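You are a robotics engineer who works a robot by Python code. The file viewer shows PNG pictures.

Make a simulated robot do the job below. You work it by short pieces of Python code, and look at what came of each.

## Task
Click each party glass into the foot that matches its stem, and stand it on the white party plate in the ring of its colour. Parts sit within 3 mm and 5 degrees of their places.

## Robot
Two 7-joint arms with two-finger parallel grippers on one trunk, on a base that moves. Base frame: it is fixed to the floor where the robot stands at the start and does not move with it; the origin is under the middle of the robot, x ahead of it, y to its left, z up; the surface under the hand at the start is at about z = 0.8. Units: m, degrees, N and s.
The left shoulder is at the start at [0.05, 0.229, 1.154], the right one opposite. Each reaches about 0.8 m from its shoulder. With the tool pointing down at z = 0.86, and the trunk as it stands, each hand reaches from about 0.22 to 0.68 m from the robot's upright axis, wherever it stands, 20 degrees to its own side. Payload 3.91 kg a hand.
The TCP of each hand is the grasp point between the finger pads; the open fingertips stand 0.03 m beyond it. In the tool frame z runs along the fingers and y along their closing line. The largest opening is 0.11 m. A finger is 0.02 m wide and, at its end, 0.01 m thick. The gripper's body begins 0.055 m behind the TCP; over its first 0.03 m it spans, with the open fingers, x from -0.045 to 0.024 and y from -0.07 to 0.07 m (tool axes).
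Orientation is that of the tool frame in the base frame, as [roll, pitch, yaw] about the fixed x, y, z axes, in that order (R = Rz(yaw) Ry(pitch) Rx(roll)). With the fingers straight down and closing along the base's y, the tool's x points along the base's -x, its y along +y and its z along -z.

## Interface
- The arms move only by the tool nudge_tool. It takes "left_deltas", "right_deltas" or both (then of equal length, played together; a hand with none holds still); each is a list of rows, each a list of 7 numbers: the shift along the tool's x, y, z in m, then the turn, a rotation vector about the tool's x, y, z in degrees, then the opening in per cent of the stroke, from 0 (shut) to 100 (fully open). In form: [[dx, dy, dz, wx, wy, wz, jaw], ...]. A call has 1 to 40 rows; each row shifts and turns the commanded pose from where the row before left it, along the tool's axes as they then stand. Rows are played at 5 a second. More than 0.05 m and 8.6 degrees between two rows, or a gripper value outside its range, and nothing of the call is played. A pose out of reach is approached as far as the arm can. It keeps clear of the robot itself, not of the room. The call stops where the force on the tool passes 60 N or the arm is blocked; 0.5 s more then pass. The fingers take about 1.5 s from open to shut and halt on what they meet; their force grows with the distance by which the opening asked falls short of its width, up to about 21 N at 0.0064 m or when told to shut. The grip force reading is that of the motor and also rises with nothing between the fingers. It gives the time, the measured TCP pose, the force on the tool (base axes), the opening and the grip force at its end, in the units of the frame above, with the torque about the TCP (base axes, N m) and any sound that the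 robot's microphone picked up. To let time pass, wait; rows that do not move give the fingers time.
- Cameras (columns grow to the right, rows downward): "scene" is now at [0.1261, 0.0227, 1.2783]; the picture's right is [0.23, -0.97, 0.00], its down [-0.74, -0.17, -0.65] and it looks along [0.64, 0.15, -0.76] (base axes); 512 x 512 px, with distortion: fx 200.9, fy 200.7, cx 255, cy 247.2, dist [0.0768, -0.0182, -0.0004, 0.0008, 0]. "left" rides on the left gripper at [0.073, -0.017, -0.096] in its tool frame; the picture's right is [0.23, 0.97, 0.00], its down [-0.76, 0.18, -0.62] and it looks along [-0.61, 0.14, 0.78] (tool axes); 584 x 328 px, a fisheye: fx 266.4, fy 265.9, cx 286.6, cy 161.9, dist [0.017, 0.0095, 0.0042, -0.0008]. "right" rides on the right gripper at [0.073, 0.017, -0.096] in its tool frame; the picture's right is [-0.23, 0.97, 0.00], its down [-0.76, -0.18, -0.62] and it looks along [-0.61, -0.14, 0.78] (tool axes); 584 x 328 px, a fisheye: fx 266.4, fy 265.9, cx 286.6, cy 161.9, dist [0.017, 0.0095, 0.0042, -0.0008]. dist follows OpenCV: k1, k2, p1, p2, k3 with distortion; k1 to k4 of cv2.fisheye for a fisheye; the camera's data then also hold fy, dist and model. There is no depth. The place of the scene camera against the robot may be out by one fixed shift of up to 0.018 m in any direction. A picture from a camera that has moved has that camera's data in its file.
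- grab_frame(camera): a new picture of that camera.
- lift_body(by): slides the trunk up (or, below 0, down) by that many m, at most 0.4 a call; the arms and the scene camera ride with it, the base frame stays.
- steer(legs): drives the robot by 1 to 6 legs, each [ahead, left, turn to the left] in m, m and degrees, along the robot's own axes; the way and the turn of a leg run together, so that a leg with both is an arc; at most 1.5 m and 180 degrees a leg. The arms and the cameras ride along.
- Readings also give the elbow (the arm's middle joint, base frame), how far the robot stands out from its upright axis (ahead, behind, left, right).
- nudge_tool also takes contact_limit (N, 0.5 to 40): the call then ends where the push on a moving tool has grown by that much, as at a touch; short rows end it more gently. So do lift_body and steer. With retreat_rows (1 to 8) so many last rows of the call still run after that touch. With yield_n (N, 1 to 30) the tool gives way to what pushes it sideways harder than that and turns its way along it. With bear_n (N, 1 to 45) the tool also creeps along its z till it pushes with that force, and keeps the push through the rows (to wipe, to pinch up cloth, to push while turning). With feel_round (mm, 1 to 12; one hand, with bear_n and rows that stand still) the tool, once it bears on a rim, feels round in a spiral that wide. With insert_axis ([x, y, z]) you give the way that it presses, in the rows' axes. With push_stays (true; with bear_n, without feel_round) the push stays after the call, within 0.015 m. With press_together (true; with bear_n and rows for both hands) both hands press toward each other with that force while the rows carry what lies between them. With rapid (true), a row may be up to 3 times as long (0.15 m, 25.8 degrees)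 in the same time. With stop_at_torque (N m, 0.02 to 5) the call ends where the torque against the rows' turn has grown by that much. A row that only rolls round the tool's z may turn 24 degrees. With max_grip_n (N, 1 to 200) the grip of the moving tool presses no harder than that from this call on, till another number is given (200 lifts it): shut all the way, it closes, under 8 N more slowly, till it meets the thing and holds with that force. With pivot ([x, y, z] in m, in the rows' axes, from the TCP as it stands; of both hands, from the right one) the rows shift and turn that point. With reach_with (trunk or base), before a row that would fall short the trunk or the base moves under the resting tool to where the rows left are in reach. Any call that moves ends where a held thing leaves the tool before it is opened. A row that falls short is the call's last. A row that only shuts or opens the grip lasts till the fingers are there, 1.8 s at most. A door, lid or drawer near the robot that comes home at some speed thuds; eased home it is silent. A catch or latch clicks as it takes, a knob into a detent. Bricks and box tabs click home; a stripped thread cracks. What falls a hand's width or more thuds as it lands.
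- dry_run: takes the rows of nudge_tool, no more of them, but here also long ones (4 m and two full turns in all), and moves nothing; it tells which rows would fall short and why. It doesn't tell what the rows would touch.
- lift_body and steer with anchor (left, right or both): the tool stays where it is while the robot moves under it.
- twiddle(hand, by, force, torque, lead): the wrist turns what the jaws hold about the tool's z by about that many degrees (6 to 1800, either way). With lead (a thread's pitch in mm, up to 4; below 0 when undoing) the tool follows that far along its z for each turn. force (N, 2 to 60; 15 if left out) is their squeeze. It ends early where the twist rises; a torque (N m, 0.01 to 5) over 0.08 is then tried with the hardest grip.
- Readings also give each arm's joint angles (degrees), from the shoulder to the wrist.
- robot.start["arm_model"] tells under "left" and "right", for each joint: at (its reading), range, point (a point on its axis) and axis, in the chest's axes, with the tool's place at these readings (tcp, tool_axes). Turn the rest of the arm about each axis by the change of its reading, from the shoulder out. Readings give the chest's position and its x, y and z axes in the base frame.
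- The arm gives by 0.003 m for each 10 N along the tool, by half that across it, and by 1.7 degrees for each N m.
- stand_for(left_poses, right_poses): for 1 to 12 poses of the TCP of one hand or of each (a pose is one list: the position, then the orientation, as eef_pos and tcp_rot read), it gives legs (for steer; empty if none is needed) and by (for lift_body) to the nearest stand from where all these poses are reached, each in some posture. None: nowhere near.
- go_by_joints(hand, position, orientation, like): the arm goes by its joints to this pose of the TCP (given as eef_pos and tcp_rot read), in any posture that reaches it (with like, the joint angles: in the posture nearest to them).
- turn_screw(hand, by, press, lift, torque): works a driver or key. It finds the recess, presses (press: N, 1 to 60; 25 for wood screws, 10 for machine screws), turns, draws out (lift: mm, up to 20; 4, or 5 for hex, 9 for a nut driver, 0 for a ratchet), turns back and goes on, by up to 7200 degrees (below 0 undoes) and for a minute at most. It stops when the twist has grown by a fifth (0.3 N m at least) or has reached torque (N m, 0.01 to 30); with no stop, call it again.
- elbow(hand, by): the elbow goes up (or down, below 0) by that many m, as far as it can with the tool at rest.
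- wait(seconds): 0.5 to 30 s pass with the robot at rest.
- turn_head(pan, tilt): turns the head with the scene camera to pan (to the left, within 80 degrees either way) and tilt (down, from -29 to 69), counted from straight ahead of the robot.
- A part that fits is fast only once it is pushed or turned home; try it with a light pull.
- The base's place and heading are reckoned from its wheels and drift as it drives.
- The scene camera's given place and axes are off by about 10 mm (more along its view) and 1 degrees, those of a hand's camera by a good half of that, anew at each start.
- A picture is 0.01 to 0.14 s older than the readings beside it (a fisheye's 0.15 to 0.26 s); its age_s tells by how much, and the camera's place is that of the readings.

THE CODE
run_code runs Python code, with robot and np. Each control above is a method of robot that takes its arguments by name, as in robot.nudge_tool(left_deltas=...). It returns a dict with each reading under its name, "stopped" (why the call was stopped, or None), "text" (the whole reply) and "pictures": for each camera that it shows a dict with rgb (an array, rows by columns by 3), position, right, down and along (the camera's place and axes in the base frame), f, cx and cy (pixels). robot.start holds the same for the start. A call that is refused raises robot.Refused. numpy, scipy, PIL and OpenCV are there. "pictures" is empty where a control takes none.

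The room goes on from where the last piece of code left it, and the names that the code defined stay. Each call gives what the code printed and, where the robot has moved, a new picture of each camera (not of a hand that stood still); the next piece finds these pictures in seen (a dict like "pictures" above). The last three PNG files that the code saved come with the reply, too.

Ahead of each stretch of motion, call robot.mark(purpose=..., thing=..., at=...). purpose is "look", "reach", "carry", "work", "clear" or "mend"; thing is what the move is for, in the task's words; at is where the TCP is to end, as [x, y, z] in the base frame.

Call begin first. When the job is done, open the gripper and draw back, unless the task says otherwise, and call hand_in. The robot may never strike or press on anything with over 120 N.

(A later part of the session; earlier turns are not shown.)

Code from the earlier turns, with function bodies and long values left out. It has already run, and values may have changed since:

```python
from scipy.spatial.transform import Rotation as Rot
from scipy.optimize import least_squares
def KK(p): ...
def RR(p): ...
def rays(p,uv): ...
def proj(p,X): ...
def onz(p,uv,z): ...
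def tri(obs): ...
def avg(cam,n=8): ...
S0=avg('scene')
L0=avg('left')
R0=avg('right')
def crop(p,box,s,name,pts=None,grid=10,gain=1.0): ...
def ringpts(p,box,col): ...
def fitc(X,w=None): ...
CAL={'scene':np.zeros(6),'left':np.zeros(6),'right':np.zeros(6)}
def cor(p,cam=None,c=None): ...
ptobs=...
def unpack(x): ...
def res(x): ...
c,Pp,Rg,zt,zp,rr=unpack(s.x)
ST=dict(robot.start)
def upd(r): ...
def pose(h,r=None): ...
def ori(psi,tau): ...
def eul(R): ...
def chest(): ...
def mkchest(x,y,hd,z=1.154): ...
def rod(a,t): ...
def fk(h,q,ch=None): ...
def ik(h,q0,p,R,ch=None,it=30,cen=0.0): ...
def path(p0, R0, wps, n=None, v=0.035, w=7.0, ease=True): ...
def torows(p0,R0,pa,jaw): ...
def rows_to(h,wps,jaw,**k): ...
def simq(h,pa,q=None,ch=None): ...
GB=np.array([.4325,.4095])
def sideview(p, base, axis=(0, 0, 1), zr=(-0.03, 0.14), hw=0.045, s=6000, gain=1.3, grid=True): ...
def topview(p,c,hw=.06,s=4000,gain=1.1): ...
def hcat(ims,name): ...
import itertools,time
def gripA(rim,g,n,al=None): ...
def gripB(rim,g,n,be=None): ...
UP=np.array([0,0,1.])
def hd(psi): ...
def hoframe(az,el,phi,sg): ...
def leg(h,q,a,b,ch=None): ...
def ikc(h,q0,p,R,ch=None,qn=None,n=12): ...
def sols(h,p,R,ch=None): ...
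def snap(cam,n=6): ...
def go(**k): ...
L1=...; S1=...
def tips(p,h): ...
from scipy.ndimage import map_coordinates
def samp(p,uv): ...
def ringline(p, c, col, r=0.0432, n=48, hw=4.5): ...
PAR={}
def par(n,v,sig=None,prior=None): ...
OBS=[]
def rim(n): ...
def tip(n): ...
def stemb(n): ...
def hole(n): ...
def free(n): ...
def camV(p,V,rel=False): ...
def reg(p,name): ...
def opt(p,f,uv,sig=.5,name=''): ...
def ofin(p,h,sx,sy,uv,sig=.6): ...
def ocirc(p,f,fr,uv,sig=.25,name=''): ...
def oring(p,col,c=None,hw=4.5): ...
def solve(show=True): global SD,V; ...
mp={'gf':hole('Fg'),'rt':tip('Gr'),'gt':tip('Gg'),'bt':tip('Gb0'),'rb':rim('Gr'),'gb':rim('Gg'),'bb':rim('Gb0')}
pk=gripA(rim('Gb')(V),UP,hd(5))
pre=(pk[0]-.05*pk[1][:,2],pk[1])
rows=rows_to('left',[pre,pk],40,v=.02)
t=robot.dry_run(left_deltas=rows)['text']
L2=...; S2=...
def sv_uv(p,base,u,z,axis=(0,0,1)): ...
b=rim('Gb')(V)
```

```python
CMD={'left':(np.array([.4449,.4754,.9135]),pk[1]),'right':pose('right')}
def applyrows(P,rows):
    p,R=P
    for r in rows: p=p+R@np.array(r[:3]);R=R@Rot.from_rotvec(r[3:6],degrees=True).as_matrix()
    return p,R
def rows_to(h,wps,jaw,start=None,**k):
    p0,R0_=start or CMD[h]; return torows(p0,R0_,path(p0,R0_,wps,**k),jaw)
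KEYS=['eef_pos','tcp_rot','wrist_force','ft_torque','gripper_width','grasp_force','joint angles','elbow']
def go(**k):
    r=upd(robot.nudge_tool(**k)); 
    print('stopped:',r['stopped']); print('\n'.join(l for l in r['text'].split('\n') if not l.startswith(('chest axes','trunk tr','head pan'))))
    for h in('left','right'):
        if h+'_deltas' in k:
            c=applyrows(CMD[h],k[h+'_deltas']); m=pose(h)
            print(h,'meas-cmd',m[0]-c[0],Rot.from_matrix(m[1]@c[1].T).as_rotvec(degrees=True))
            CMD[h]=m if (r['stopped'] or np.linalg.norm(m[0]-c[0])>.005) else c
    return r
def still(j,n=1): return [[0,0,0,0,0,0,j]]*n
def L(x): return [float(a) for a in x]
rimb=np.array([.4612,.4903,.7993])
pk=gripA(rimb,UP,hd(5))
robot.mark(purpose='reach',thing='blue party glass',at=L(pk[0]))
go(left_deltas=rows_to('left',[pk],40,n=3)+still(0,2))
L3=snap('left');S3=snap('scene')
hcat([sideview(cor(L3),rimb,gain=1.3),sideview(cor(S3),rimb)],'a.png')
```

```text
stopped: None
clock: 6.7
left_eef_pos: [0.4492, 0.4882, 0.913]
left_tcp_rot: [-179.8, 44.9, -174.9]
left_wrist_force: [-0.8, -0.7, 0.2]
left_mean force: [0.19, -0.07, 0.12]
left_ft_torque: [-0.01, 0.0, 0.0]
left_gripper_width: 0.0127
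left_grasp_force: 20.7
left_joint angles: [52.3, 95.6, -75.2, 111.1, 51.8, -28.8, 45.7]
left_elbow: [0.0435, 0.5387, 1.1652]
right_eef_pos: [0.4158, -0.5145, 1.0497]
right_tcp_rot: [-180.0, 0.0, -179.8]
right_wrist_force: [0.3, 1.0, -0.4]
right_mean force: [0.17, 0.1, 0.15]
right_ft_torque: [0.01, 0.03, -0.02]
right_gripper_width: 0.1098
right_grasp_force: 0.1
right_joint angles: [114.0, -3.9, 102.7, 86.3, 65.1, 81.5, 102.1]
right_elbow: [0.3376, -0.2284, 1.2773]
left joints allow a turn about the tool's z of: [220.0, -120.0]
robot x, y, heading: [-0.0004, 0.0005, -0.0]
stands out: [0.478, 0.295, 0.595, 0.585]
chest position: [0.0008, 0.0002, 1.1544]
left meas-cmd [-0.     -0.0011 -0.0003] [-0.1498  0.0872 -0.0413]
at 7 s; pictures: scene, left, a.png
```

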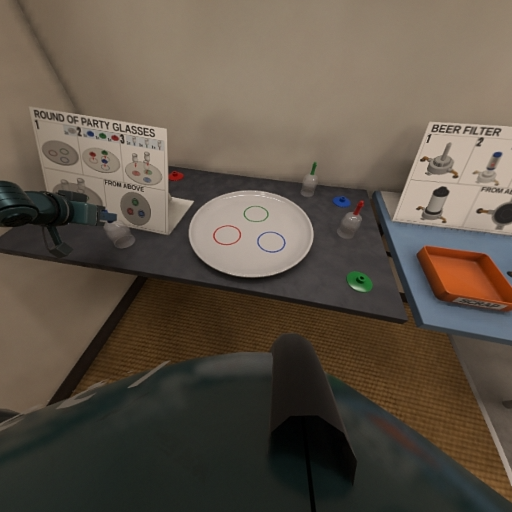

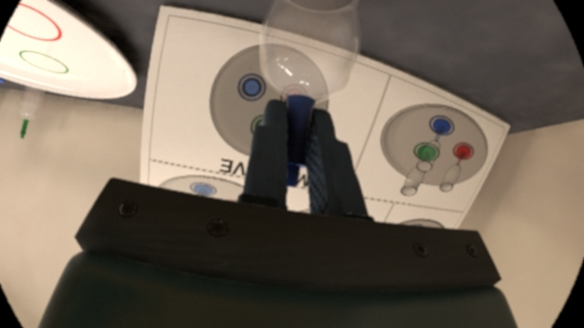

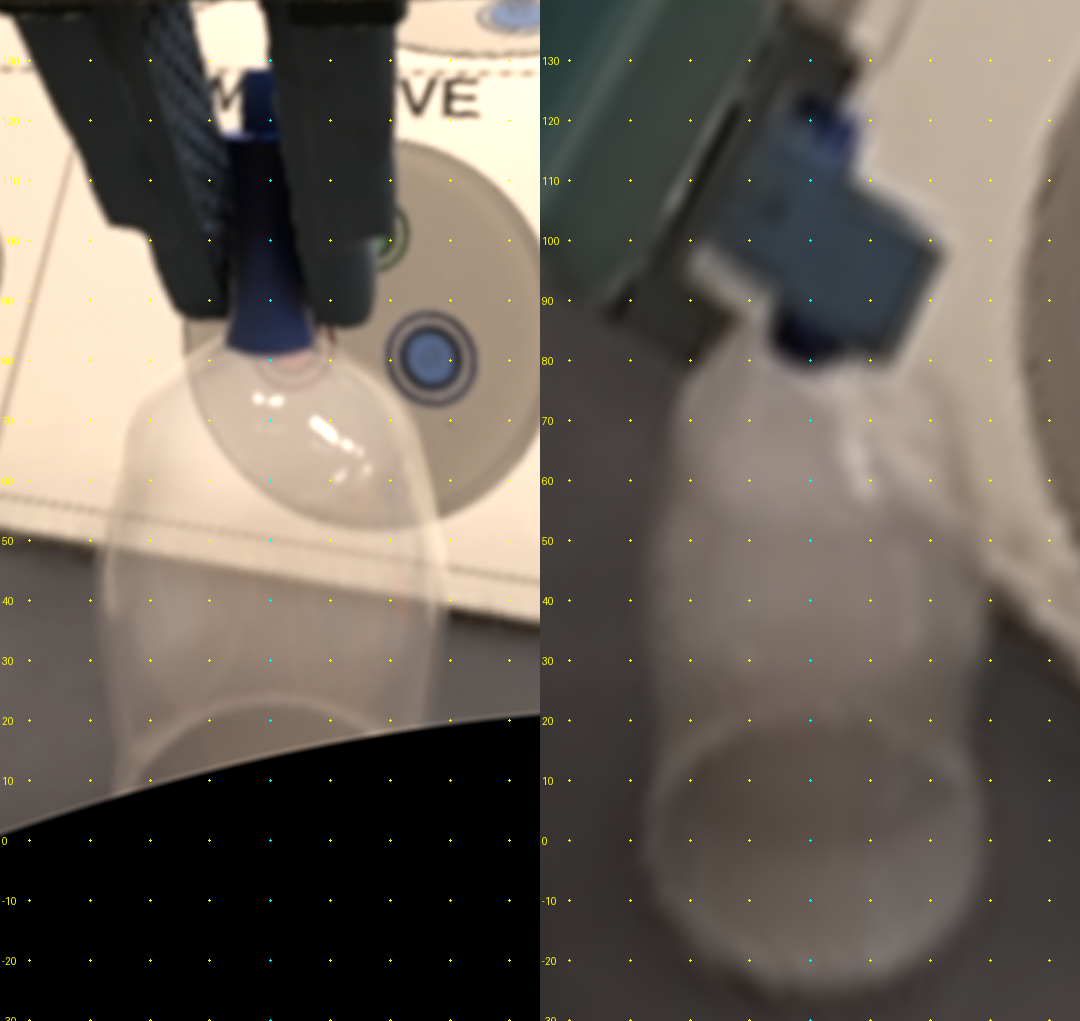

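```python
def inhand(h,rim_,g):
    t,R=pose(h); return R.T@(rim_-t),R.T@g
def world(h,ih,P=None):
    t,R=P or pose(h); return t+R@ih[0],R@ih[1]
ihA=inhand('left',rimb,UP); print(ihA)
HO=(95,-35,90,-1)
def handover(ch=None,loc=(.44,0,-.104)):
    cp,cR=ch or chest()
    g,nA,nB=[cR@a for a in hoframe(*HO)]; r_=cp+cR@np.array(loc)-.05*g
    return gripA(r_,g,nA),gripB(r_,g,nB),g,nB
A,B,g,nB=handover()
Bpre=(B[0]-.07*B[1][:,2],B[1])
qpre,e=ikc('right',[50,35,-45,115,70,-70,70],*Bpre); print(qpre,e,Bpre[0],eul(Bpre[1]),fk('right',qpre)[2][3])
up=(CMD['left'][0]+np.array([-.003,-.004,.05]),CMD['left'][1])
rows=rows_to('left',[up,A],0)
t=robot.dry_run(left_deltas=rows)['text'];print(t,len(rows))
pa=path(*CMD['left'],[up,A]); print(np.array([world('left',ihA,P)[0] for P in pa])); print(simq('left',pa)[-1])
if 'every' in t:
    robot.mark(purpose='reach',thing='blue party glass',at=L(B[0]))
    r=upd(robot.go_by_joints(hand='right',position=L(Bpre[0]),orientation=L(eul(Bpre[1])),like=L(qpre))); print(r['text'])
    CMD['right']=Bpre
    t=robot.dry_run(left_deltas=rows)['text'];print(t)
    if 'every' in t and not r['stopped']:
        robot.mark(purpose='carry',thing='blue party glass',at=L(A[0]))
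        go(left_deltas=rows)
        L4=snap('left');S4=snap('scene');R4=snap('right')
```

```text
(array([0.0717, 0.0013, 0.0891]), array([-0.7059, -0.0025, -0.7083]))
[ 56.7502  50.1372 -40.658  128.0875  83.9111 -61.3964  76.0277] 4.072122282706445e-07 [ 0.4179 -0.077   1.1028] [122.3994  14.0285 164.0943] [ 0.2336 -0.4583  1.0526]
every row is in reach 24
[[ 0.4606  0.491   0.8131]
 [ 0.4591  0.4893  0.8401]
 [ 0.4534  0.4801  0.8531]
 [ 0.4444  0.4647  0.8601]
 [ 0.436   0.4474  0.868 ]
 [ 0.4283  0.4285  0.8768]
 [ 0.4213  0.4079  0.8864]
 [ 0.4151  0.386   0.8969]
 [ 0.4099  0.3628  0.9082]
 [ 0.4056  0.3384  0.9201]
 [ 0.4024  0.313   0.9326]
 [ 0.4002  0.2867  0.9456]
 [ 0.3991  0.2596  0.9589]
 [ 0.3991  0.2318  0.9724]
 [ 0.4002  0.2035  0.986 ]
 [ 0.4024  0.1745  0.9994]
 [ 0.4057  0.1451  1.0127]
 [ 0.4099  0.1153  1.0255]
 [ 0.415   0.085   1.0378]
 [ 0.421   0.0543  1.0494]
 [ 0.4277  0.0232  1.0601]
 [ 0.4351 -0.0085  1.0699]
 [ 0.4403 -0.0298  1.0759]
 [ 0.443  -0.0406  1.0786]]
(array([ 53.6024,  53.3771, -63.0334, 110.2669, 136.7565, -36.4606, 110.6595]), np.float64(9.941835270258967e-08))
Traceback (most recent call last):
  File "code18", line 21, in <module>
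    r=upd(robot.go_by_joints(hand='right',position=L(Bpre[0]),orientation=L(eul(Bpre[1])),like=L(qpre))); print(r['text'])
          ~~~~~~~~~~~~~~~~~~^^^^^^^^^^^^^^^^^^^^^^^^^^^^^^^^^^^^^^^^^^^^^^^^^^^^^^^^^^^^^^^^^^^^^^^^^^^
Refused: it found no way there; nothing moved
at 7 s; pictures: scene
```

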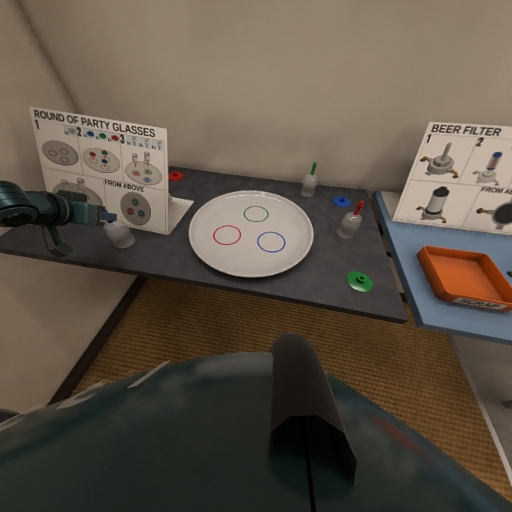

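```python
q0=np.array(ST['right_joint angles'])
def jline(h,qa,qb,n=15):
    F=[fk(h,qa+(qb-qa)*s) for s in np.linspace(0,1,n)]; T=np.array([f[0] for f in F])
    d=T[-1]-T[0]; s=np.clip((T-T[0])@d/(d@d),0,1); dev=np.linalg.norm(T-T[0]-s[:,None]*d,axis=1).max()
    return dev,min(T[0,2],T[-1,2])-T[:,2].min(),T,F
from scipy.optimize import minimize
def cost(qm):
    d1,s1,T1,F1=jline('right',q0,qm,9);d2,s2,T2,F2=jline('right',qm,qpre,7)
    T=np.r_[T1,T2];h=lambda x:max(x,0)**2
    return np.linalg.norm(np.diff(T,axis=0),axis=1).sum()+.003*(np.linalg.norm(qm-q0)+np.linalg.norm(qm-qpre))+1e3*(h(d1-.17)+h(s1-.02)+h(1.03-T[:,2].min())+h(T[:,0].max()-.6))+.01*(h(qm[5]+25)+h(12-qm[1])+h(qm[2]-5)+h(qm[3]-135))
best=None
for x0 in([20,20,0,110,75,-30,85],[35,20,0,110,40,-40,110],[30,20,-10,100,20,-60,60]):
    s=minimize(cost,x0,method='BFGS',options=dict(maxiter=80))
    d1,s1,T1,F1=jline('right',q0,s.x)
    print(s.fun,s.x.round(),d1,s1,T1[-1],F1[-1][1][:,2],F1[-1][1][:,0],F1[-1][2][3])
    if best is None or s.fun<best.fun: best=s
qm=best.x; print(jline('right',q0,qm)[2]); print(jline('right',q0,qpre)[:3])
```

```text
3.7312797428487596 [-32.   5. -14. 135. 216. -24.  85.] 0.19334741947074208 0.0 [ 0.3547 -0.1874  1.0245] [ 0.8601 -0.0539  0.5072] [ 0.2842 -0.7752 -0.5642] [-0.0969 -0.2496  0.882 ]
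3.7360032211903125 [-33.   5. -16. 135. 212. -24. 107.] 0.19390721229436728 0.0 [ 0.348  -0.1748  1.0252] [ 0.8605 -0.0235  0.509 ] [ 0.428  -0.5086 -0.7471] [-0.1024 -0.2493  0.885 ]
3.4059390059008368 [ -5.   5.   6. 110. 189. -24.  63.] 0.19920142637012495 0.0 [ 0.4857 -0.2978  1.0275] [ 0.7689 -0.0767  0.6347] [-0.335  -0.8939  0.2977] [ 0.0461 -0.2604  0.8455]
[[ 0.4169 -0.5147  1.0509]
 [ 0.4079 -0.5654  1.0333]
 [ 0.3969 -0.6136  1.0309]
 [ 0.3883 -0.6549  1.0433]
 [ 0.3863 -0.6846  1.0678]
 [ 0.3939 -0.6993  1.0995]
 [ 0.4118 -0.6966  1.132 ]
 [ 0.4383 -0.6759  1.1587]
 [ 0.4693 -0.6386  1.1744]
 [ 0.4992 -0.5878  1.1759]
 [ 0.5221 -0.5278  1.1628]
 [ 0.5336 -0.464   1.1374]
 [ 0.5309 -0.4015  1.1037]
 [ 0.5143 -0.3451  1.0658]
 [ 0.4857 -0.2978  1.0275]]
(np.float64(0.582025386488506), np.float64(0.0), array([[ 0.4169, -0.5147,  1.0509],
       [ 0.3597, -0.6027,  1.0736],
       [ 0.2915, -0.6715,  1.1218],
       [ 0.2225, -0.713 ,  1.1938],
       [ 0.1638, -0.7219,  1.2839],
       [ 0.1258, -0.6962,  1.3823],
       [ 0.1157, -0.6385,  1.476 ],
       [ 0.1359, -0.5549,  1.5511],
       [ 0.1834, -0.4548,  1.5948],
       [ 0.2494, -0.3495,  1.5979],
       [ 0.3216, -0.2505,  1.5571],
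       [ 0.3856, -0.1681,  1.4753],
       [ 0.4285, -0.1097,  1.3622],
       [ 0.4405, -0.0793,  1.2324],
       [ 0.4179, -0.077 ,  1.1028]]))
at 7 s; pictures: none, as the robot has not moved
```

```python
def cost(qm):
    d1,s1,T1,F1=jline('right',q0,qm,9);d2,s2,T2,F2=jline('right',qm,qe,9)
    T=np.r_[T1,T2];h=lambda x:max(x,0)**2
    return np.linalg.norm(np.diff(T,axis=0),axis=1).sum()+.004*(np.linalg.norm(qm-q0)+np.linalg.norm(qm-qe))+1e3*(h(d1-.15)+h(s1-.02)+h(d2-.15)+h(s2-.02)+h(1.03-T[:,2].min())+h(T[:,0].max()-.6))+.01*(h(10-qm[1])+h(qm[3]-135))
for qe0 in([57,50,-41,128,84,-61,76],[35,35,-25,128,90,-70,70]):
    qe,e=ik('right',qe0,*Bpre); print(qe.round(),fk('right',qe)[2][3])
    s=minimize(cost,[20,15,20,110,75,10,85],method='BFGS',options=dict(maxiter=80))
    d1,s1,T1,F1=jline('right',q0,s.x,8);d2,s2,T2,F2=jline('right',s.x,qe,8)
    print(s.fun,s.x.round(),d1,s1,d2,s2,F1[-1][1][:,2],F1[-1][1][:,0],F1[-1][2][3]);print(np.c_[T1,[f[2][5] for f in F1],T2,[f[2][5] for f in F2]])
qm=s.x
```

```text
[ 57.  50. -41. 128.  84. -61.  76.] [ 0.2335 -0.4589  1.0536]
3.223978874946531 [ 11.   5. -24. 125. 120.  80.  85.] 0.1702124936863721 0.0 0.15673745302838277 0.0 [ 0.7739 -0.624  -0.1077] [-0.3462 -0.5593  0.7532] [ 0.1292 -0.2464  0.8544]
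[[ 0.4169 -0.5147  1.0509  0.4169 -0.5146  1.2409  0.477  -0.246   1.0235  0.33   -0.1275  1.044 ]
 [ 0.3518 -0.579   1.0562  0.3762 -0.5326  1.2388  0.4979 -0.2155  1.1308  0.3382 -0.1366  1.0647]
 [ 0.3143 -0.6128  1.0982  0.3599 -0.5147  1.2544  0.4848 -0.1605  1.2138  0.345  -0.1472  1.0859]
 [ 0.3192 -0.6102  1.1524  0.3703 -0.4642  1.2628  0.4528 -0.096   1.2545  0.3503 -0.1594  1.1076]
 [ 0.3645 -0.5681  1.1886  0.3939 -0.3888  1.2442  0.4206 -0.0409  1.2489  0.3538 -0.1733  1.1301]
 [ 0.4293 -0.4877  1.1812  0.4077 -0.2993  1.1925  0.4026 -0.0131  1.2079  0.3552 -0.1888  1.1534]
 [ 0.4787 -0.3762  1.1213  0.39   -0.2082  1.1182  0.4039 -0.0243  1.1517  0.3541 -0.2059  1.1772]
 [ 0.477  -0.246   1.0235  0.33   -0.1275  1.044   0.4179 -0.077   1.1029  0.3501 -0.2245  1.2016]]
[ 46.  39. -26. 128.  79. -75.  74.] [ 0.2417 -0.417   0.9975]
3.1912398403896964 [ 11.   4. -19. 116. 105.  73.  85.] 0.17137323657196893 0.0 0.15549334319708374 0.0 [ 0.6436 -0.76    0.0898] [-0.4262 -0.2585  0.8669] [ 0.127  -0.2464  0.8538]
[[ 0.4169 -0.5147  1.0509  0.4169 -0.5146  1.2409  0.4891 -0.2928  1.0234  0.3668 -0.1484  1.0065]
 [ 0.3532 -0.5807  1.054   0.3842 -0.5321  1.235   0.5152 -0.2525  1.1219  0.3732 -0.1608  1.0352]
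 [ 0.3151 -0.6171  1.0929  0.3738 -0.5179  1.244   0.5111 -0.1909  1.1973  0.3767 -0.1726  1.0643]
 [ 0.3177 -0.6186  1.1444  0.3878 -0.4742  1.246   0.4874 -0.1228  1.2354  0.377  -0.1839  1.0933]
 [ 0.3599 -0.5834  1.1795  0.4143 -0.4066  1.2229  0.4578 -0.0654  1.2333  0.3745 -0.1947  1.1218]
 [ 0.4234 -0.5128  1.1742  0.4326 -0.3232  1.168   0.4341 -0.0336  1.1993  0.369  -0.2051  1.1496]
 [ 0.4774 -0.4128  1.1187  0.4211 -0.2337  1.0892  0.4215 -0.037   1.1495  0.3608 -0.215   1.1763]
 [ 0.4891 -0.2928  1.0234  0.3668 -0.1484  1.0065  0.4179 -0.077   1.1028  0.3501 -0.2245  1.2016]]
at 7 s; pictures: none, as the robot has not moved
```

```python
def cost(qm):
    d1,s1,T1,F1=jline('right',q0,qm,11);h=lambda x:max(x,0)**2
    ang=Rot.from_matrix(F1[-1][1].T@Bpre[1]).magnitude()
    return np.linalg.norm(np.diff(T1,axis=0),axis=1).sum()+np.linalg.norm(T1[-1]-Bpre[0])+.15*ang+.002*(np.linalg.norm(qm-q0)+np.linalg.norm(qm-qpre))+3e3*(h(d1-.18)+h(s1-.02)+h(1.02-T1[:,2].min())+h(T1[:,0].max()-.62))
bn=[(-20,90),(10,80),(-70,5),(60,135),(-100,150),(-100,-22),(-20,150)]
cands=[]
for x0 in([20,20,0,110,75,-30,85],[0,12,0,110,140,-30,60],[50,20,0,100,40,-30,100],[0,40,-30,110,140,-30,60]):
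    s=minimize(cost,x0,method='L-BFGS-B',bounds=bn,options=dict(maxiter=200))
    d1,s1,T1,F1=jline('right',q0,s.x)
    print(round(s.fun,2),s.x.round(),d1,s1,T1[-1],F1[-1][1][:,2],F1[-1][1][:,0],F1[-1][2][3]);cands.append(s)
    print(T1[::2])
```

```text
6.39 [ -1.  10.   5. 107. 150. -22.  19.] 0.21993427611876545 0.0 [ 0.5136 -0.2569  1.0144] [0.8194 0.2156 0.5311] [-0.5729  0.3346  0.7482] [ 0.0644 -0.2843  0.8491]
[[ 0.4169 -0.5147  1.0509]
 [ 0.3791 -0.6176  1.035 ]
 [ 0.3548 -0.6906  1.0769]
 [ 0.3752 -0.7079  1.1474]
 [ 0.4417 -0.657   1.1966]
 [ 0.5185 -0.5457  1.185 ]
 [ 0.5532 -0.4004  1.1116]
 [ 0.5136 -0.2569  1.0144]]
6.39 [ -1.  10.   5. 107. 150. -22.  19.] 0.2199374803886888 0.0 [ 0.5136 -0.2569  1.0144] [0.8194 0.2156 0.5311] [-0.573   0.3331  0.7488] [ 0.0644 -0.2843  0.8491]
[[ 0.4169 -0.5147  1.0509]
 [ 0.3791 -0.6176  1.035 ]
 [ 0.3548 -0.6906  1.0769]
 [ 0.3752 -0.7079  1.1474]
 [ 0.4417 -0.657   1.1966]
 [ 0.5184 -0.5457  1.185 ]
 [ 0.5532 -0.4004  1.1116]
 [ 0.5136 -0.2569  1.0144]]
6.48 [ -1.  10.   5. 107. 150. -22.  99.] 0.21995896831067377 0.0 [ 0.5135 -0.2568  1.0144] [0.8194 0.2156 0.5312] [-0.1222 -0.8396  0.5293] [ 0.0644 -0.2843  0.8491]
[[ 0.4169 -0.5147  1.0509]
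 [ 0.3791 -0.6176  1.0351]
 [ 0.3548 -0.6906  1.077 ]
 [ 0.3752 -0.7079  1.1475]
 [ 0.4417 -0.657   1.1967]
 [ 0.5185 -0.5456  1.185 ]
 [ 0.5532 -0.4003  1.1116]
 [ 0.5135 -0.2568  1.0144]]
6.39 [ -1.  10.   5. 107. 150. -22.  19.] 0.2199400555576323 0.0 [ 0.5136 -0.2569  1.0144] [0.8194 0.2156 0.5311] [-0.573   0.3342  0.7483] [ 0.0644 -0.2843  0.8491]
[[ 0.4169 -0.5147  1.0509]
 [ 0.3791 -0.6176  1.035 ]
 [ 0.3548 -0.6906  1.0769]
 [ 0.3751 -0.7079  1.1474]
 [ 0.4417 -0.657   1.1966]
 [ 0.5184 -0.5457  1.185 ]
 [ 0.5532 -0.4004  1.1116]
 [ 0.5136 -0.2569  1.0144]]
at 7 s; pictures: none, as the robot has not moved
```

```python
qlow=np.array([5,12,0,110,120,-28,55.])
robot.mark(purpose='reach',thing='blue party glass',at=L(B[0]))
done=False
for s_ in (0.15,0.3,.45,.6,.75,.9,1.0):
    qm=qpre+(qlow-qpre)*s_; p,R,pts,_=fk('right',qm)
    print(s_,qm.round(),p,R[:,2],pts[3])
    t0=time.time()
    try:
        r=upd(robot.go_by_joints(hand='right',position=L(p),orientation=L(eul(R)),like=L(qm))); print(r['text']); CMD['right']=(p,R); done=True; break
    except robot.Refused as ex: print(ex,time.time()-t0)
```

```text
0.15 [ 49.  44. -35. 125.  89. -56.  73.] [ 0.4159 -0.0537  1.1141] [ 0.2675  0.8938 -0.3598] [ 0.2346 -0.4376  1.0162]
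it found no way there; nothing moved 2.2291691303253174
0.3 [ 41.  39. -28. 123.  95. -51.  70.] [ 0.4209 -0.0437  1.1274] [ 0.2223  0.9614 -0.1623] [ 0.2273 -0.4151  0.9795]
clock: 14.8
left_eef_pos: [0.4492, 0.4889, 0.9136]
left_tcp_rot: [-179.8, 44.9, -174.9]
left_wrist_force: [0.4, 0.0, -0.9]
left_ft_torque: [0.01, -0.03, -0.01]
left_gripper_width: 0.0127
left_grasp_force: 20.9
left_joint angles: [52.9, 95.5, -75.6, 111.0, 52.0, -28.9, 45.4]
left_elbow: [0.0458, 0.5384, 1.1601]
right_eef_pos: [0.4196, -0.045, 1.1278]
right_tcp_rot: [99.3, -1.2, 166.7]
right_wrist_force: [-0.2, 0.6, 0.0]
right_ft_torque: [0.02, -0.03, 0.03]
right_gripper_width: 0.1098
right_grasp_force: 0.1
right_joint angles: [73.1, 57.7, -69.4, 122.6, 121.9, -23.8, 55.2]
right_elbow: [0.2246, -0.4808, 1.1072]
trunk travel left (down, up): [-0.374, 0.129]
robot x, y, heading: [-0.0004, 0.0005, -0.0]
stands out: [0.478, 0.295, 0.595, 0.547]
chest position: [0.0008, 0.0002, 1.1538]
chest axes: [[1.0, 0.0, 0.0], [0.0, 1.0, 0.0], [0.0, 0.0, 1.0]]
head pan, tilt: [13.2, 49.2]
at 15 s; pictures: scene, right
```

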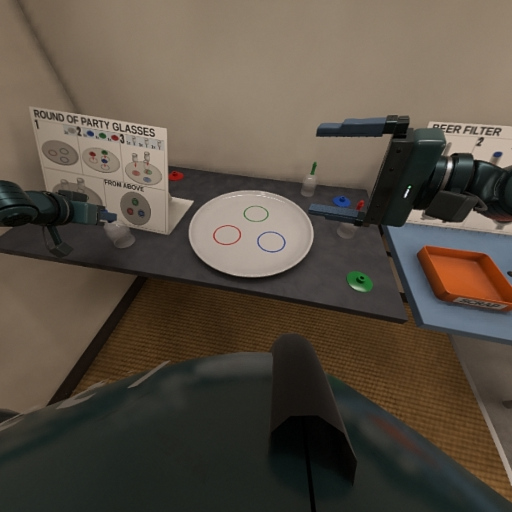

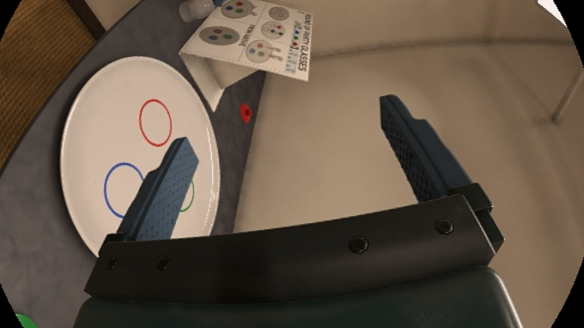

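```python
R3=snap('right');S3b=snap('scene')
A,B,g,nB=handover(loc=(.445,.035,-.104))
Bpre=(B[0]-.07*B[1][:,2],B[1])
up=(CMD['left'][0]+np.array([-.003,-.004,.05]),CMD['left'][1])
rows=rows_to('left',[up,A],0)
rr_=rows_to('right',[Bpre],80,n=len(rows))
t=robot.dry_run(left_deltas=rows,right_deltas=rr_)['text'];print(t)
if 'every' in t:
    robot.mark(purpose='carry',thing='blue party glass',at=L(A[0]))
    go(left_deltas=rows,right_deltas=rr_)
    L4=snap('left');S4=snap('scene');R4=snap('right')
    rm,gg=world('left',ihA)
    hcat([sideview(cor(p),rm,gg,gain=1.2) for p in(L4,R4,S4)],'a.png')
```

```text
every row is in reach
stopped: None
clock: 20.1
left_eef_pos: [0.4413, 0.0923, 1.0231]
left_tcp_rot: [179.6, -79.8, -84.8]
left_wrist_force: [0.0, 0.5, 0.6]
left_ft_torque: [0.01, 0.05, -0.01]
left_gripper_width: 0.0126
left_grasp_force: 21.8
left_joint angles: [53.4, 57.3, -62.2, 108.0, 143.0, -41.2, 105.0]
left_elbow: [0.203, 0.4829, 1.0523]
right_eef_pos: [0.423, -0.0414, 1.1021]
right_tcp_rot: [122.6, 13.9, 164.3]
right_wrist_force: [0.5, 0.2, -0.9]
right_ft_torque: [0.0, 0.01, -0.01]
right_gripper_width: 0.0881
right_grasp_force: 0.0
right_joint angles: [93.1, 53.9, -83.5, 126.0, 87.2, -38.4, 84.9]
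right_elbow: [0.2482, -0.4683, 1.1674]
left joints allow a turn about the tool's z of: [300.0, -80.0]
right joints allow a turn about the tool's z of: [80.0, -250.0]
robot x, y, heading: [-0.0004, 0.0005, -0.0]
stands out: [0.493, 0.295, 0.551, 0.529]
chest position: [0.0008, 0.0002, 1.1542]
left meas-cmd [ 0.0007 -0.002   0.0002] [ 0.193   0.0876 -0.1938]
right meas-cmd [ 0.0001  0.0006 -0.0001] [-0.1524  0.1766  0.1573]
at 20 s; pictures: scene, right, left, a.png
```

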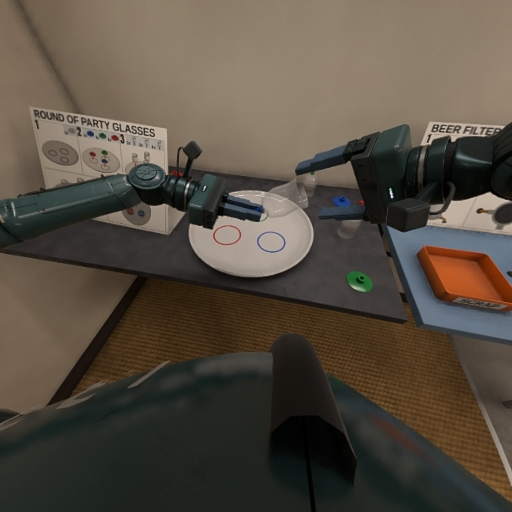

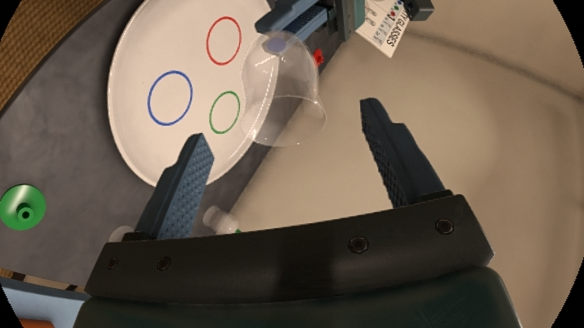

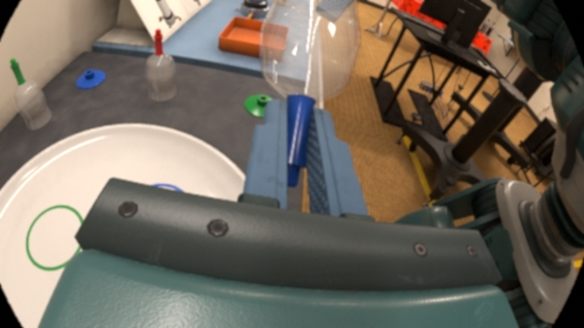

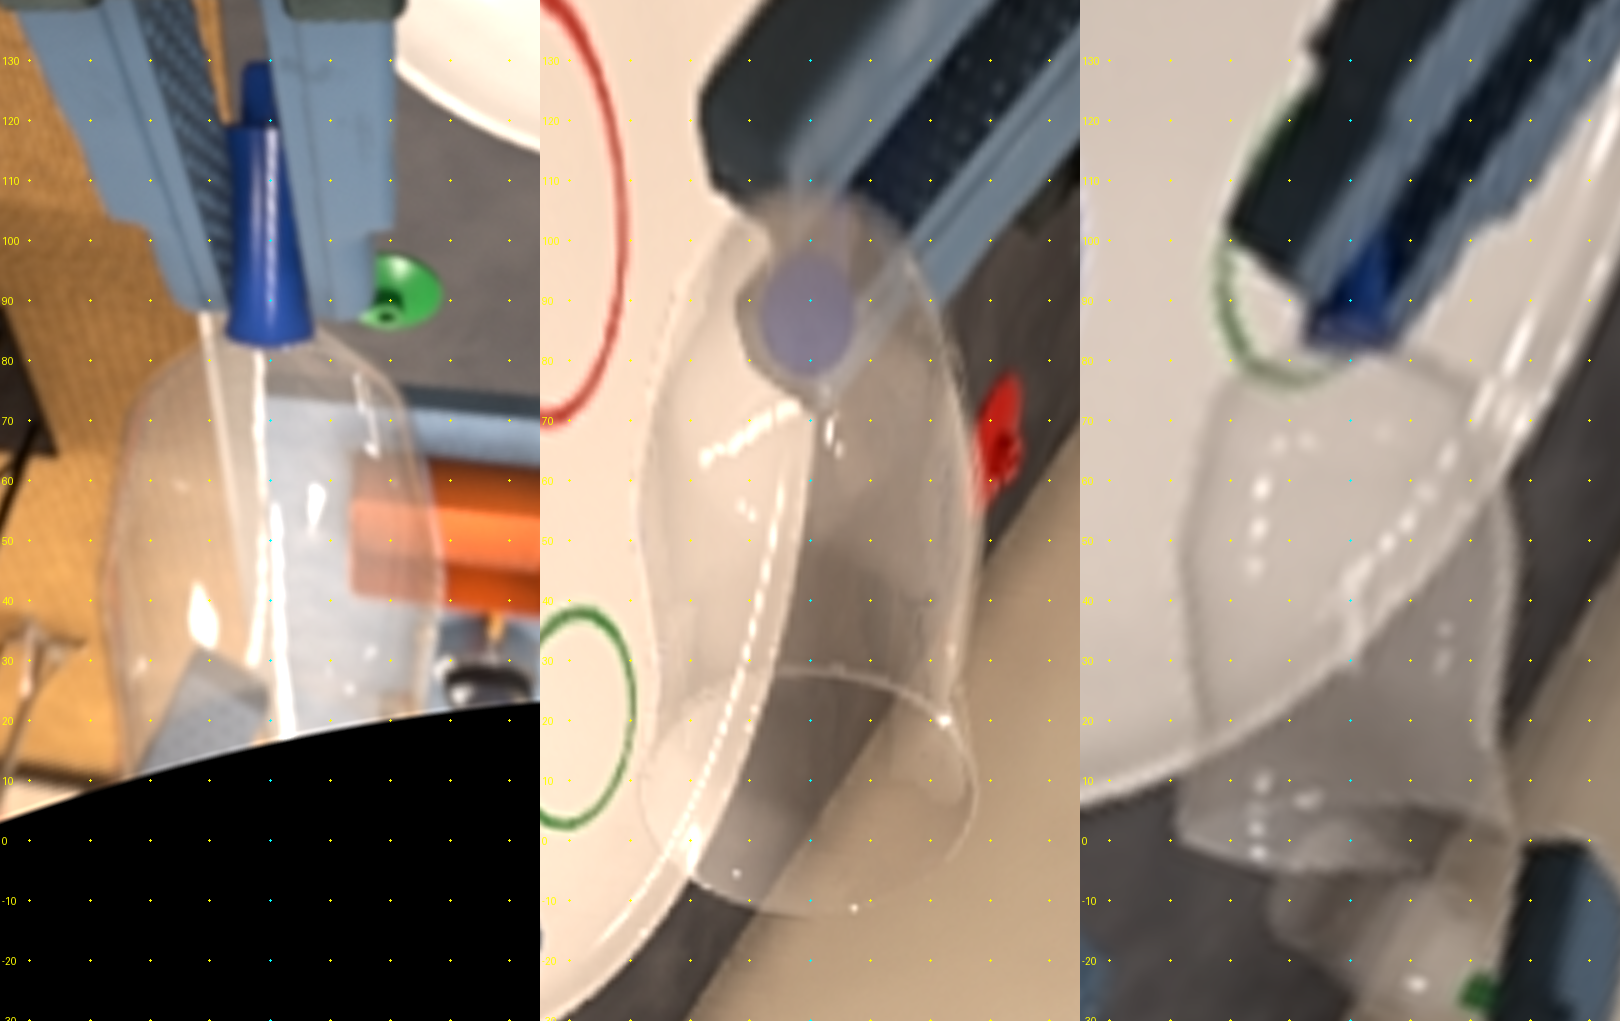

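```python
MNT={}
for h,p in(('left',L0),('right',R0)):
    t,R=p['tool'][h]; MNT[h]=(R.T@(p['position']-t),R.T@RR(p)); print(MNT[h])
def toolof(p):
    a,M=MNT[p['cam']];R=RR(p)@M.T;return p['position']-R@a,R
for p in(L1,L2,L3,L4,R3,R4):
    t,R=toolof(p);t2,R2=p['tool'][p['cam']];print(t-t2,Rot.from_matrix(R@R2.T).as_rotvec(degrees=True))
crop(L4,(380,0,584,328),4,'a.png',gain=1.7,grid=20)
hcat([topview(cor(p),hole(n)(V),hw=.04,s=5000) for p,n in((L4,'Fg'),(R4,'Fg'),(L4,'Fb'),(R3,'Fr'))],'b.png')
hcat([sideview(cor(L4),rim('Gr')(V)),sideview(cor(L4),rim('Gg')(V)),crop(R3,(170,0,320,130),5,None)],'c.png')
```

```text
(array([ 0.0729, -0.0185, -0.0955]), array([[ 0.2271, -0.7605, -0.6084],
       [ 0.9739,  0.1784,  0.1406],
       [ 0.0016, -0.6244,  0.7811]]))
(array([ 0.0712,  0.0171, -0.0949]), array([[-0.2293, -0.7601, -0.608 ],
       [ 0.9734, -0.1795, -0.1426],
       [-0.0007, -0.6245,  0.781 ]]))
[ 0.0009 -0.0006 -0.0005] [-0.0677  0.0924  0.0593]
[ 0.0008  0.0015 -0.0005] [0.0328 0.1383 0.0367]
[ 0.0008  0.0011 -0.001 ] [-0.0302  0.125  -0.0624]
[-0.0011 -0.0013 -0.0019] [-0.1997  0.0355 -0.05  ]
[-0.0008  0.0009 -0.0023] [-0.0429 -0.0645  0.1501]
[-0.0005  0.0003 -0.0013] [-0.0904  0.0466  0.1013]
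at 20 s; pictures: a.png, b.png, c.png
```

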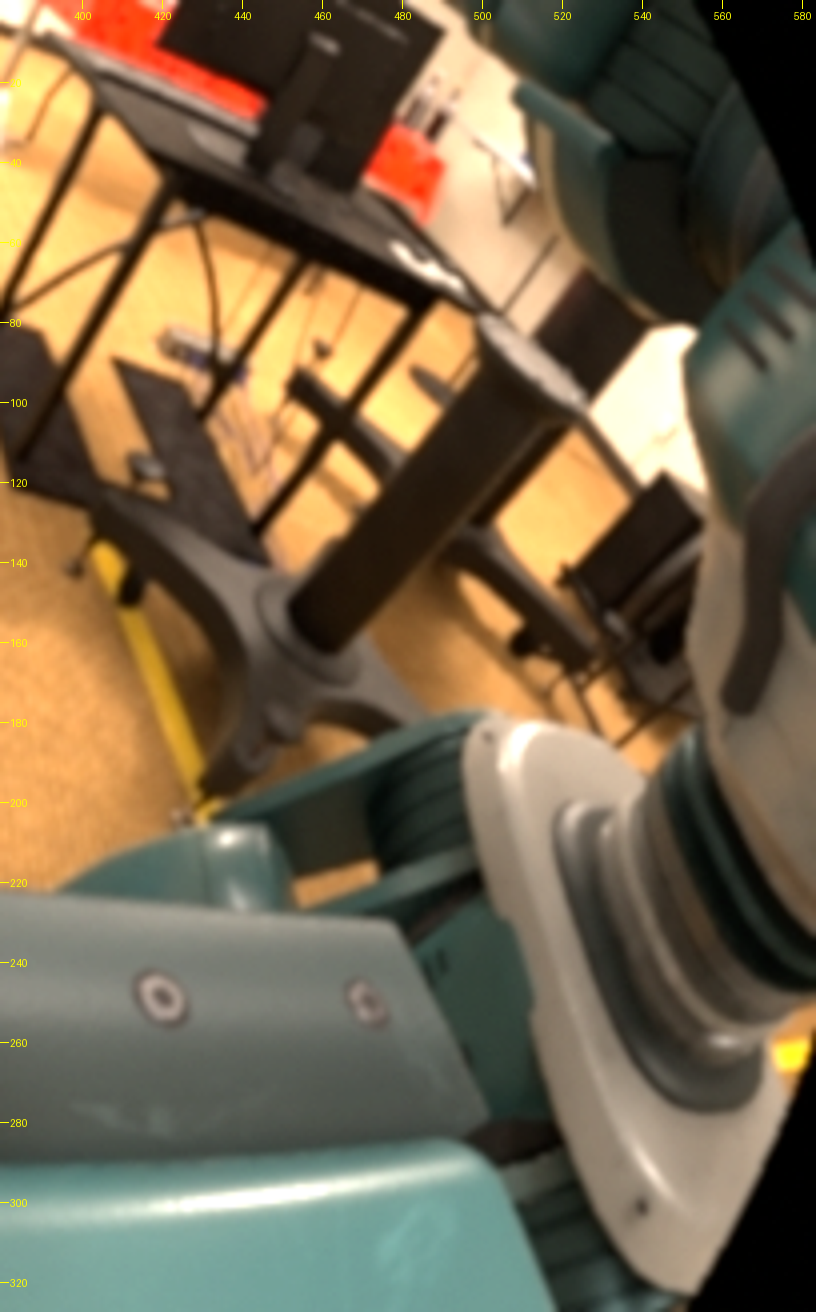

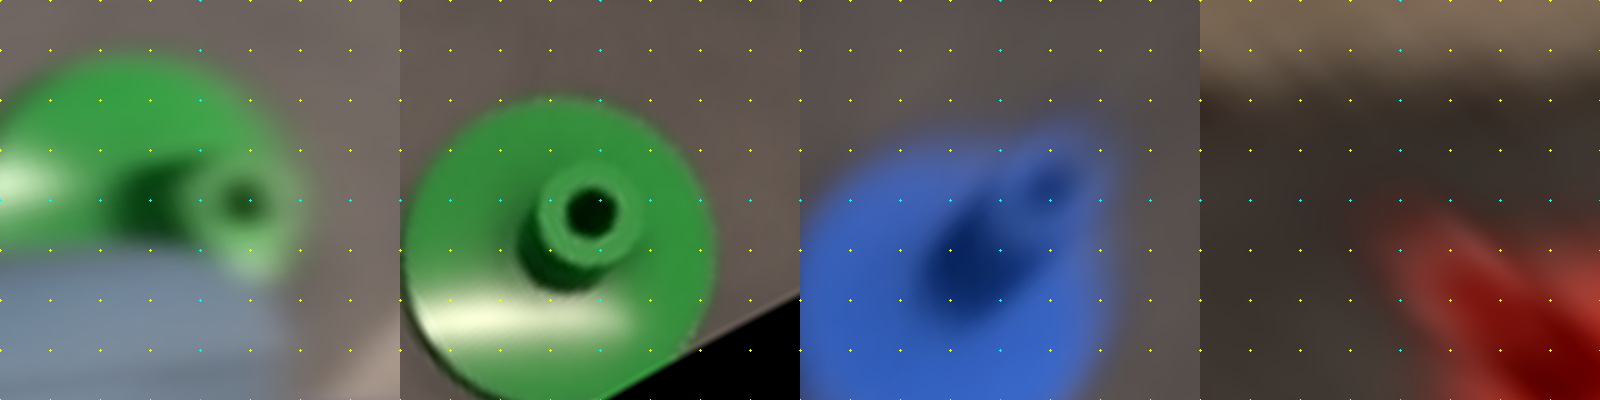

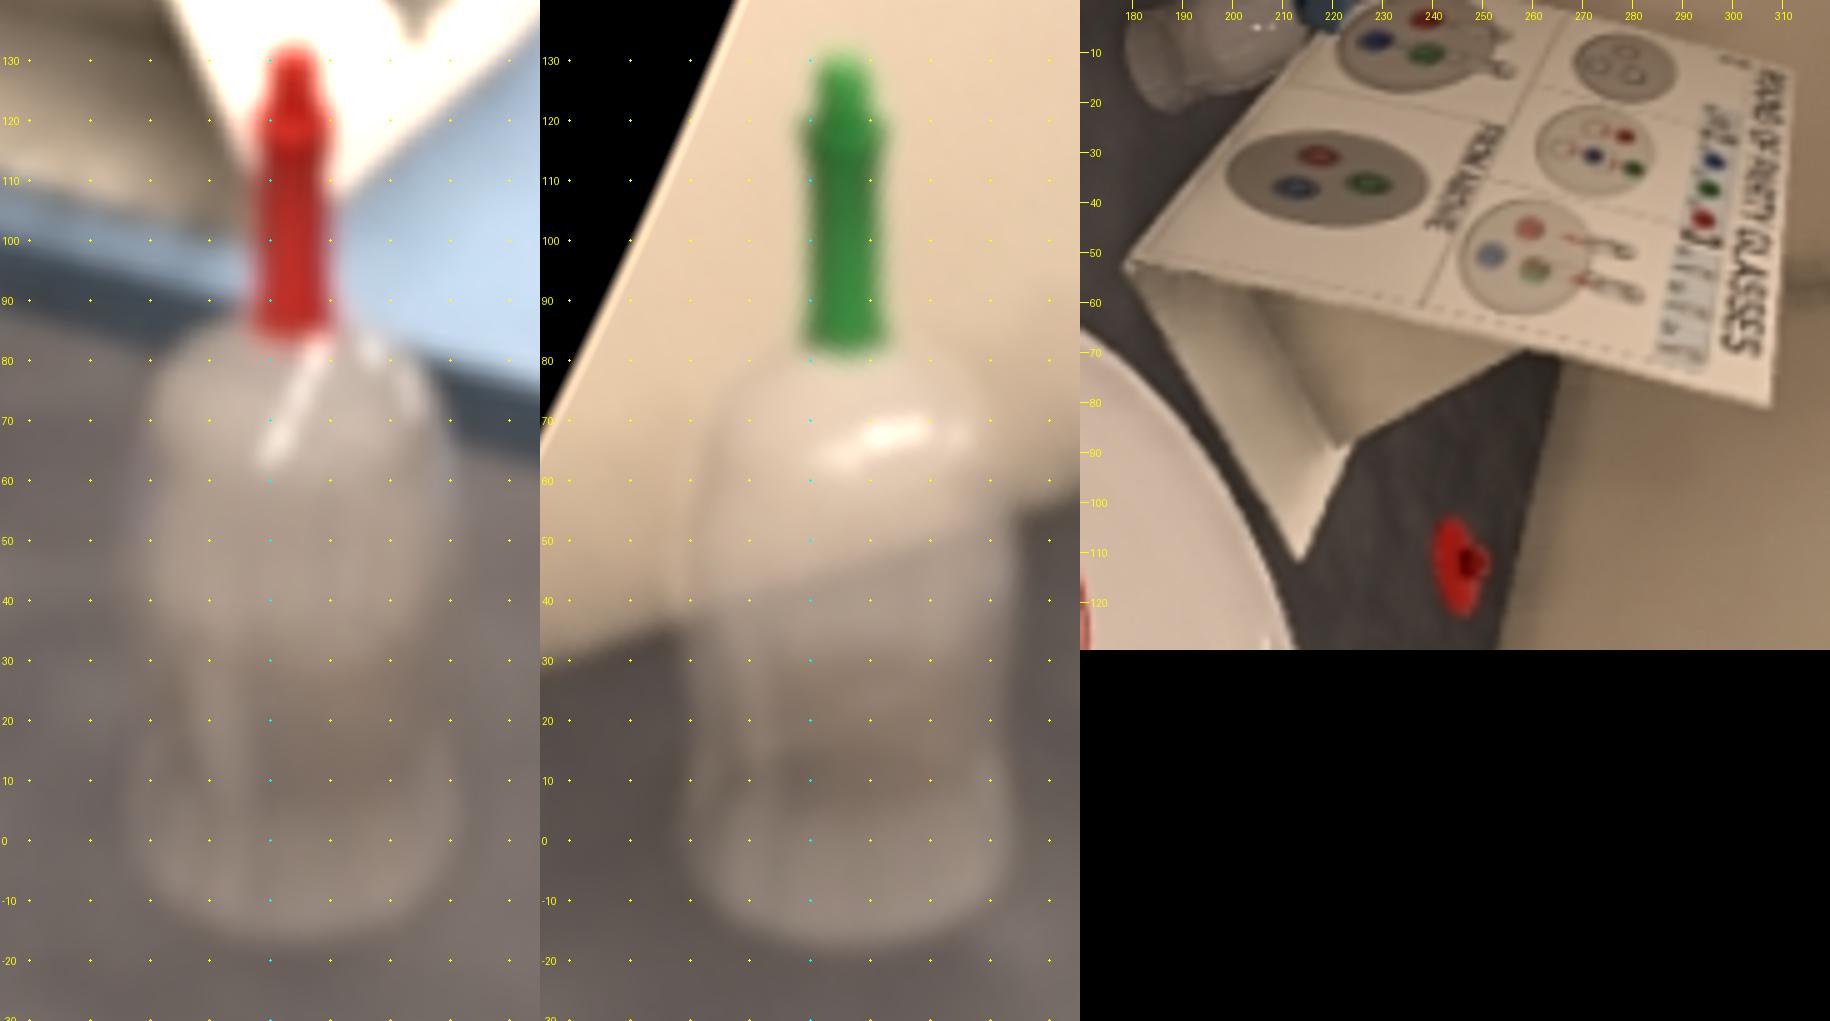

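```python
def tv_uv(p,c,px,py,hw=.04,s=5000): return proj(p,np.array(c)+np.array([hw-py/s,hw-px/s,0]))[0]
new=[(L4,hole('Fg'),tv_uv(cor(L4),hole('Fg')(V),243,201)),(R4,hole('Fg'),tv_uv(cor(R4),hole('Fg')(V),191.5,213)),(L4,hole('Fb'),tv_uv(cor(L4),hole('Fb')(V),250,185)),
 (L4,tip('Gr'),sv_uv(cor(L4),rim('Gr')(V),.004,.1305)),(L4,tip('Gg'),sv_uv(cor(L4),rim('Gg')(V),.0054,.130)),
 (L4,stemb('Gr'),sv_uv(cor(L4),rim('Gr')(V),.004,.0855)),(L4,stemb('Gg'),sv_uv(cor(L4),rim('Gg')(V),.0058,.0838)),
 (R3,hole('Fr'),(249.8,111.8)),(R3,free('c1'),(177.6,52.5)),(R3,free('c3'),(213.4,112.5)),(R3,free('c4'),(307.7,81.2)),(S1,free('c4'),(166.4,128))]
par('c4',[.675,.376,1.065])
for h,ps in(('left',(L0,L1,L2,L3,L4)),('right',(R0,R3,R4))):
    a=np.mean([p['tool'][h][1].T@(p['position']-p['tool'][h][0]) for p in ps],0)
    M=Rot.from_matrix([p['tool'][h][1].T@RR(p) for p in ps]).mean().as_matrix(); print(a,M)
    MNT[h]=(np.array([.073,.017*(1 if h=='right' else -1),-.096]),M)
def tie(p):
    h=p['cam']
    if h=='scene' or p.get('tied'): return p
    t1,R1=toolof(p);t2,R2=p['tool'][h]
    t=.35*t1+.65*t2;R=Rot.from_matrix([R1,R2]).mean().as_matrix()
    t2[:]=t;R2[:]=R
    p['position']=t+R@MNT[h][0];p['right'],p['down'],p['along']=(R@MNT[h][1]).T;p['tied']=True;return p
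for p in(L0,L1,L2,L3,L4,R0,R3,R4): tie(p)
_snap=snap
def snap(cam,n=6): return tie(_snap(cam,n))
def reg(p,name):
    p['id']=name; par(name,np.zeros(6),[.0005]*3+[.0016]*3)
for p,n in((L0,'L0'),(L1,'L1'),(L2,'L2'),(R0,'R0'),(L4,'L4'),(R3,'R3'),(R4,'R4')): reg(p,n)
for p,f,uv in new: opt(p,f,uv,.4)
solve(False)
for p,cs in((L4,'g'),(R3,'rb'),(R4,'rgb')):
    for col in cs: oring(p,col)
solve()
q=cor(L4)
for uv in[(497,190),(432,200),(395,222),(440,207),(552,90),(552,160)]:
    d=rays(q,uv)[0];print(uv,[q['position']+d*(y-q['position'][1])/d[1] for y in(-.05,-.1,-.2)])
print(onz(cor(R3),[(265.5,72),(253,129)],.8),onz(cor(S1),[(365.5,189.5),(240,175.5)],.8),onz(cor(S1),[(407.5,319.5),(250,292),(100,266)],.8))
```

```text
[ 0.0723 -0.0179 -0.0946] [[ 0.2274 -0.7616 -0.6068]
 [ 0.9738  0.1785  0.141 ]
 [ 0.001  -0.623   0.7822]]
[ 0.0717  0.0161 -0.0944] [[-0.2284 -0.7612 -0.607 ]
 [ 0.9736 -0.1785 -0.1426]
 [ 0.0002 -0.6235  0.7818]]
cost 45.49798165157234 [('gb', 2.0), ('', 2.0), ('finleft', 2.2)]
ring g 16
ring r 46
ring b 29
ring r 48
ring g 48
ring b 48
cost 51.48735764745901 [('finleft', 2.1)]
scene [ 0.0111  0.0002 -0.0086  0.0014  0.0278 -0.0131] [0.0023 0.002  0.0012 0.003  0.0032 0.0015]
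left [-0.0038  0.0039 -0.0016 -0.005  -0.0067  0.0028] [0.0003 0.0005 0.0007 0.0018 0.0015 0.0011]
right [ 0.0037 -0.0007 -0.0038  0.0026 -0.0041 -0.0036] [0.0004 0.0006 0.0007 0.0019 0.0017 0.0014]
zt [0.8004] [0.0009]
dp [0.005] [0.0007]
hg [0.128] [0.0007]
hs [0.0824] [0.0007]
hf [0.0194] [0.0009]
rr [0.0434] [0.0001]
fin [0.0097 0.001  0.0282] [0.0001 0.0003 0.0008]
Gb0 [0.4342 0.4106] [0.0009 0.0009]
Gb [0.4544 0.4766] [0.0013 0.0009]
Gr [ 0.6772 -0.1934] [0.0008 0.0008]
Gg [ 0.886  -0.0532] [0.0012 0.0008]
Fg [ 0.4847 -0.2171] [0.0007 0.0007]
Fb [ 0.8552 -0.1889] [0.0019 0.0016]
Fr [0.852 0.519] [0.0028 0.0027]
Rr [0.5637 0.1918] [0.0007 0.0004]
Rg [0.694 0.123] [0.0008 0.0005]
Rb [0.5695 0.0445] [0.0006 0.0005]
c1 [0.5188 0.3757 0.8013] [0.0013 0.0008 0.0011]
c2 [0.5203 0.7947 0.8042] [0.0027 0.005  0.0024]
c3 [0.7118 0.3726 0.8004] [0.0031 0.0024 0.0028]
L0 [-0.0002  0.0003 -0.0004  0.0008  0.001   0.0003] [0.0004 0.0004 0.0005 0.0012 0.0013 0.0012]
L1 [ 0.0003 -0.0009  0.0002  0.0008  0.0046 -0.0006] [0.0005 0.0006 0.0004 0.0012 0.0017 0.0012]
R0 [ 0.0002 -0.0002 -0.0001 -0.0017  0.0003 -0.0022] [0.0005 0.0005 0.0005 0.0015 0.0014 0.0016]
L2 [-0.0002  0.     -0.     -0.0012 -0.0017 -0.0008] [0.0005 0.0005 0.0004 0.0014 0.0015 0.0013]
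Gb2 [0.4592 0.4884] [0.0017 0.0008]
c4 [0.6687 0.3734 1.0648] [0.0029 0.0028 0.0014]
L4 [-0.0003  0.0012  0.      0.0045  0.0009  0.0003] [0.0005 0.0008 0.0005 0.002  0.0014 0.0014]
R3 [ 0.0004  0.0002  0.0002  0.0021 -0.0027 -0.0005] [0.0005 0.0005 0.0005 0.0015 0.0016 0.0013]
R4 [-0.0001 -0.0004  0.0001 -0.0008  0.     -0.0002] [0.0004 0.0005 0.0004 0.0013 0.0012 0.0013]
(497, 190) [array([ 0.1012, -0.05  ,  0.9085]), array([ 0.0241, -0.1   ,  0.8647]), array([-0.1303, -0.2   ,  0.7772])]
(432, 200) [array([ 0.1963, -0.05  ,  0.8501]), array([ 0.14  , -0.1   ,  0.7936]), array([ 0.0272, -0.2   ,  0.6805])]
(395, 222) [array([ 0.2183, -0.05  ,  0.773 ]), array([ 0.1667, -0.1   ,  0.6996]), array([ 0.0635, -0.2   ,  0.5529])]
(440, 207) [array([ 0.17  , -0.05  ,  0.8382]), array([ 0.1079, -0.1   ,  0.7791]), array([-0.0164, -0.2   ,  0.6608])]
(552, 90) [array([ 0.1686, -0.05  ,  1.0794]), array([ 0.1061, -0.1   ,  1.073 ]), array([-0.0188, -0.2   ,  1.0601])]
(552, 160) [array([ 0.0566, -0.05  ,  0.9983]), array([-0.0303, -0.1   ,  0.9741]), array([-0.2041, -0.2   ,  0.9258])]
[[0.9038 0.8369 0.8   ]
 [0.9246 0.5116 0.8   ]] [[ 0.9662 -0.2919  0.8   ]
 [ 0.9406  0.2511  0.8   ]] [[ 0.4014 -0.3178  0.8   ]
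 [ 0.3787  0.0675  0.8   ]
 [ 0.3624  0.4929  0.8   ]]
at 20 s; pictures: none, as the robot has not moved
```

```python
t,R=L3['tool']['left']; ihA=(R.T@(rim('Gb2')(V)-t),R.T@UP); print(ihA)
ihA[0][1]=0.0003;ihA[1][1]=-.003
rm,gg=world('left',ihA,L4['tool']['left'])
hcat([sideview(cor(p),rm,gg,gain=1.2) for p in(L4,R4,S4)],'a.png')
```

```text
(array([ 0.0724, -0.0002,  0.0862]), array([-0.7058, -0.0026, -0.7084]))
at 20 s; pictures: a.png
```

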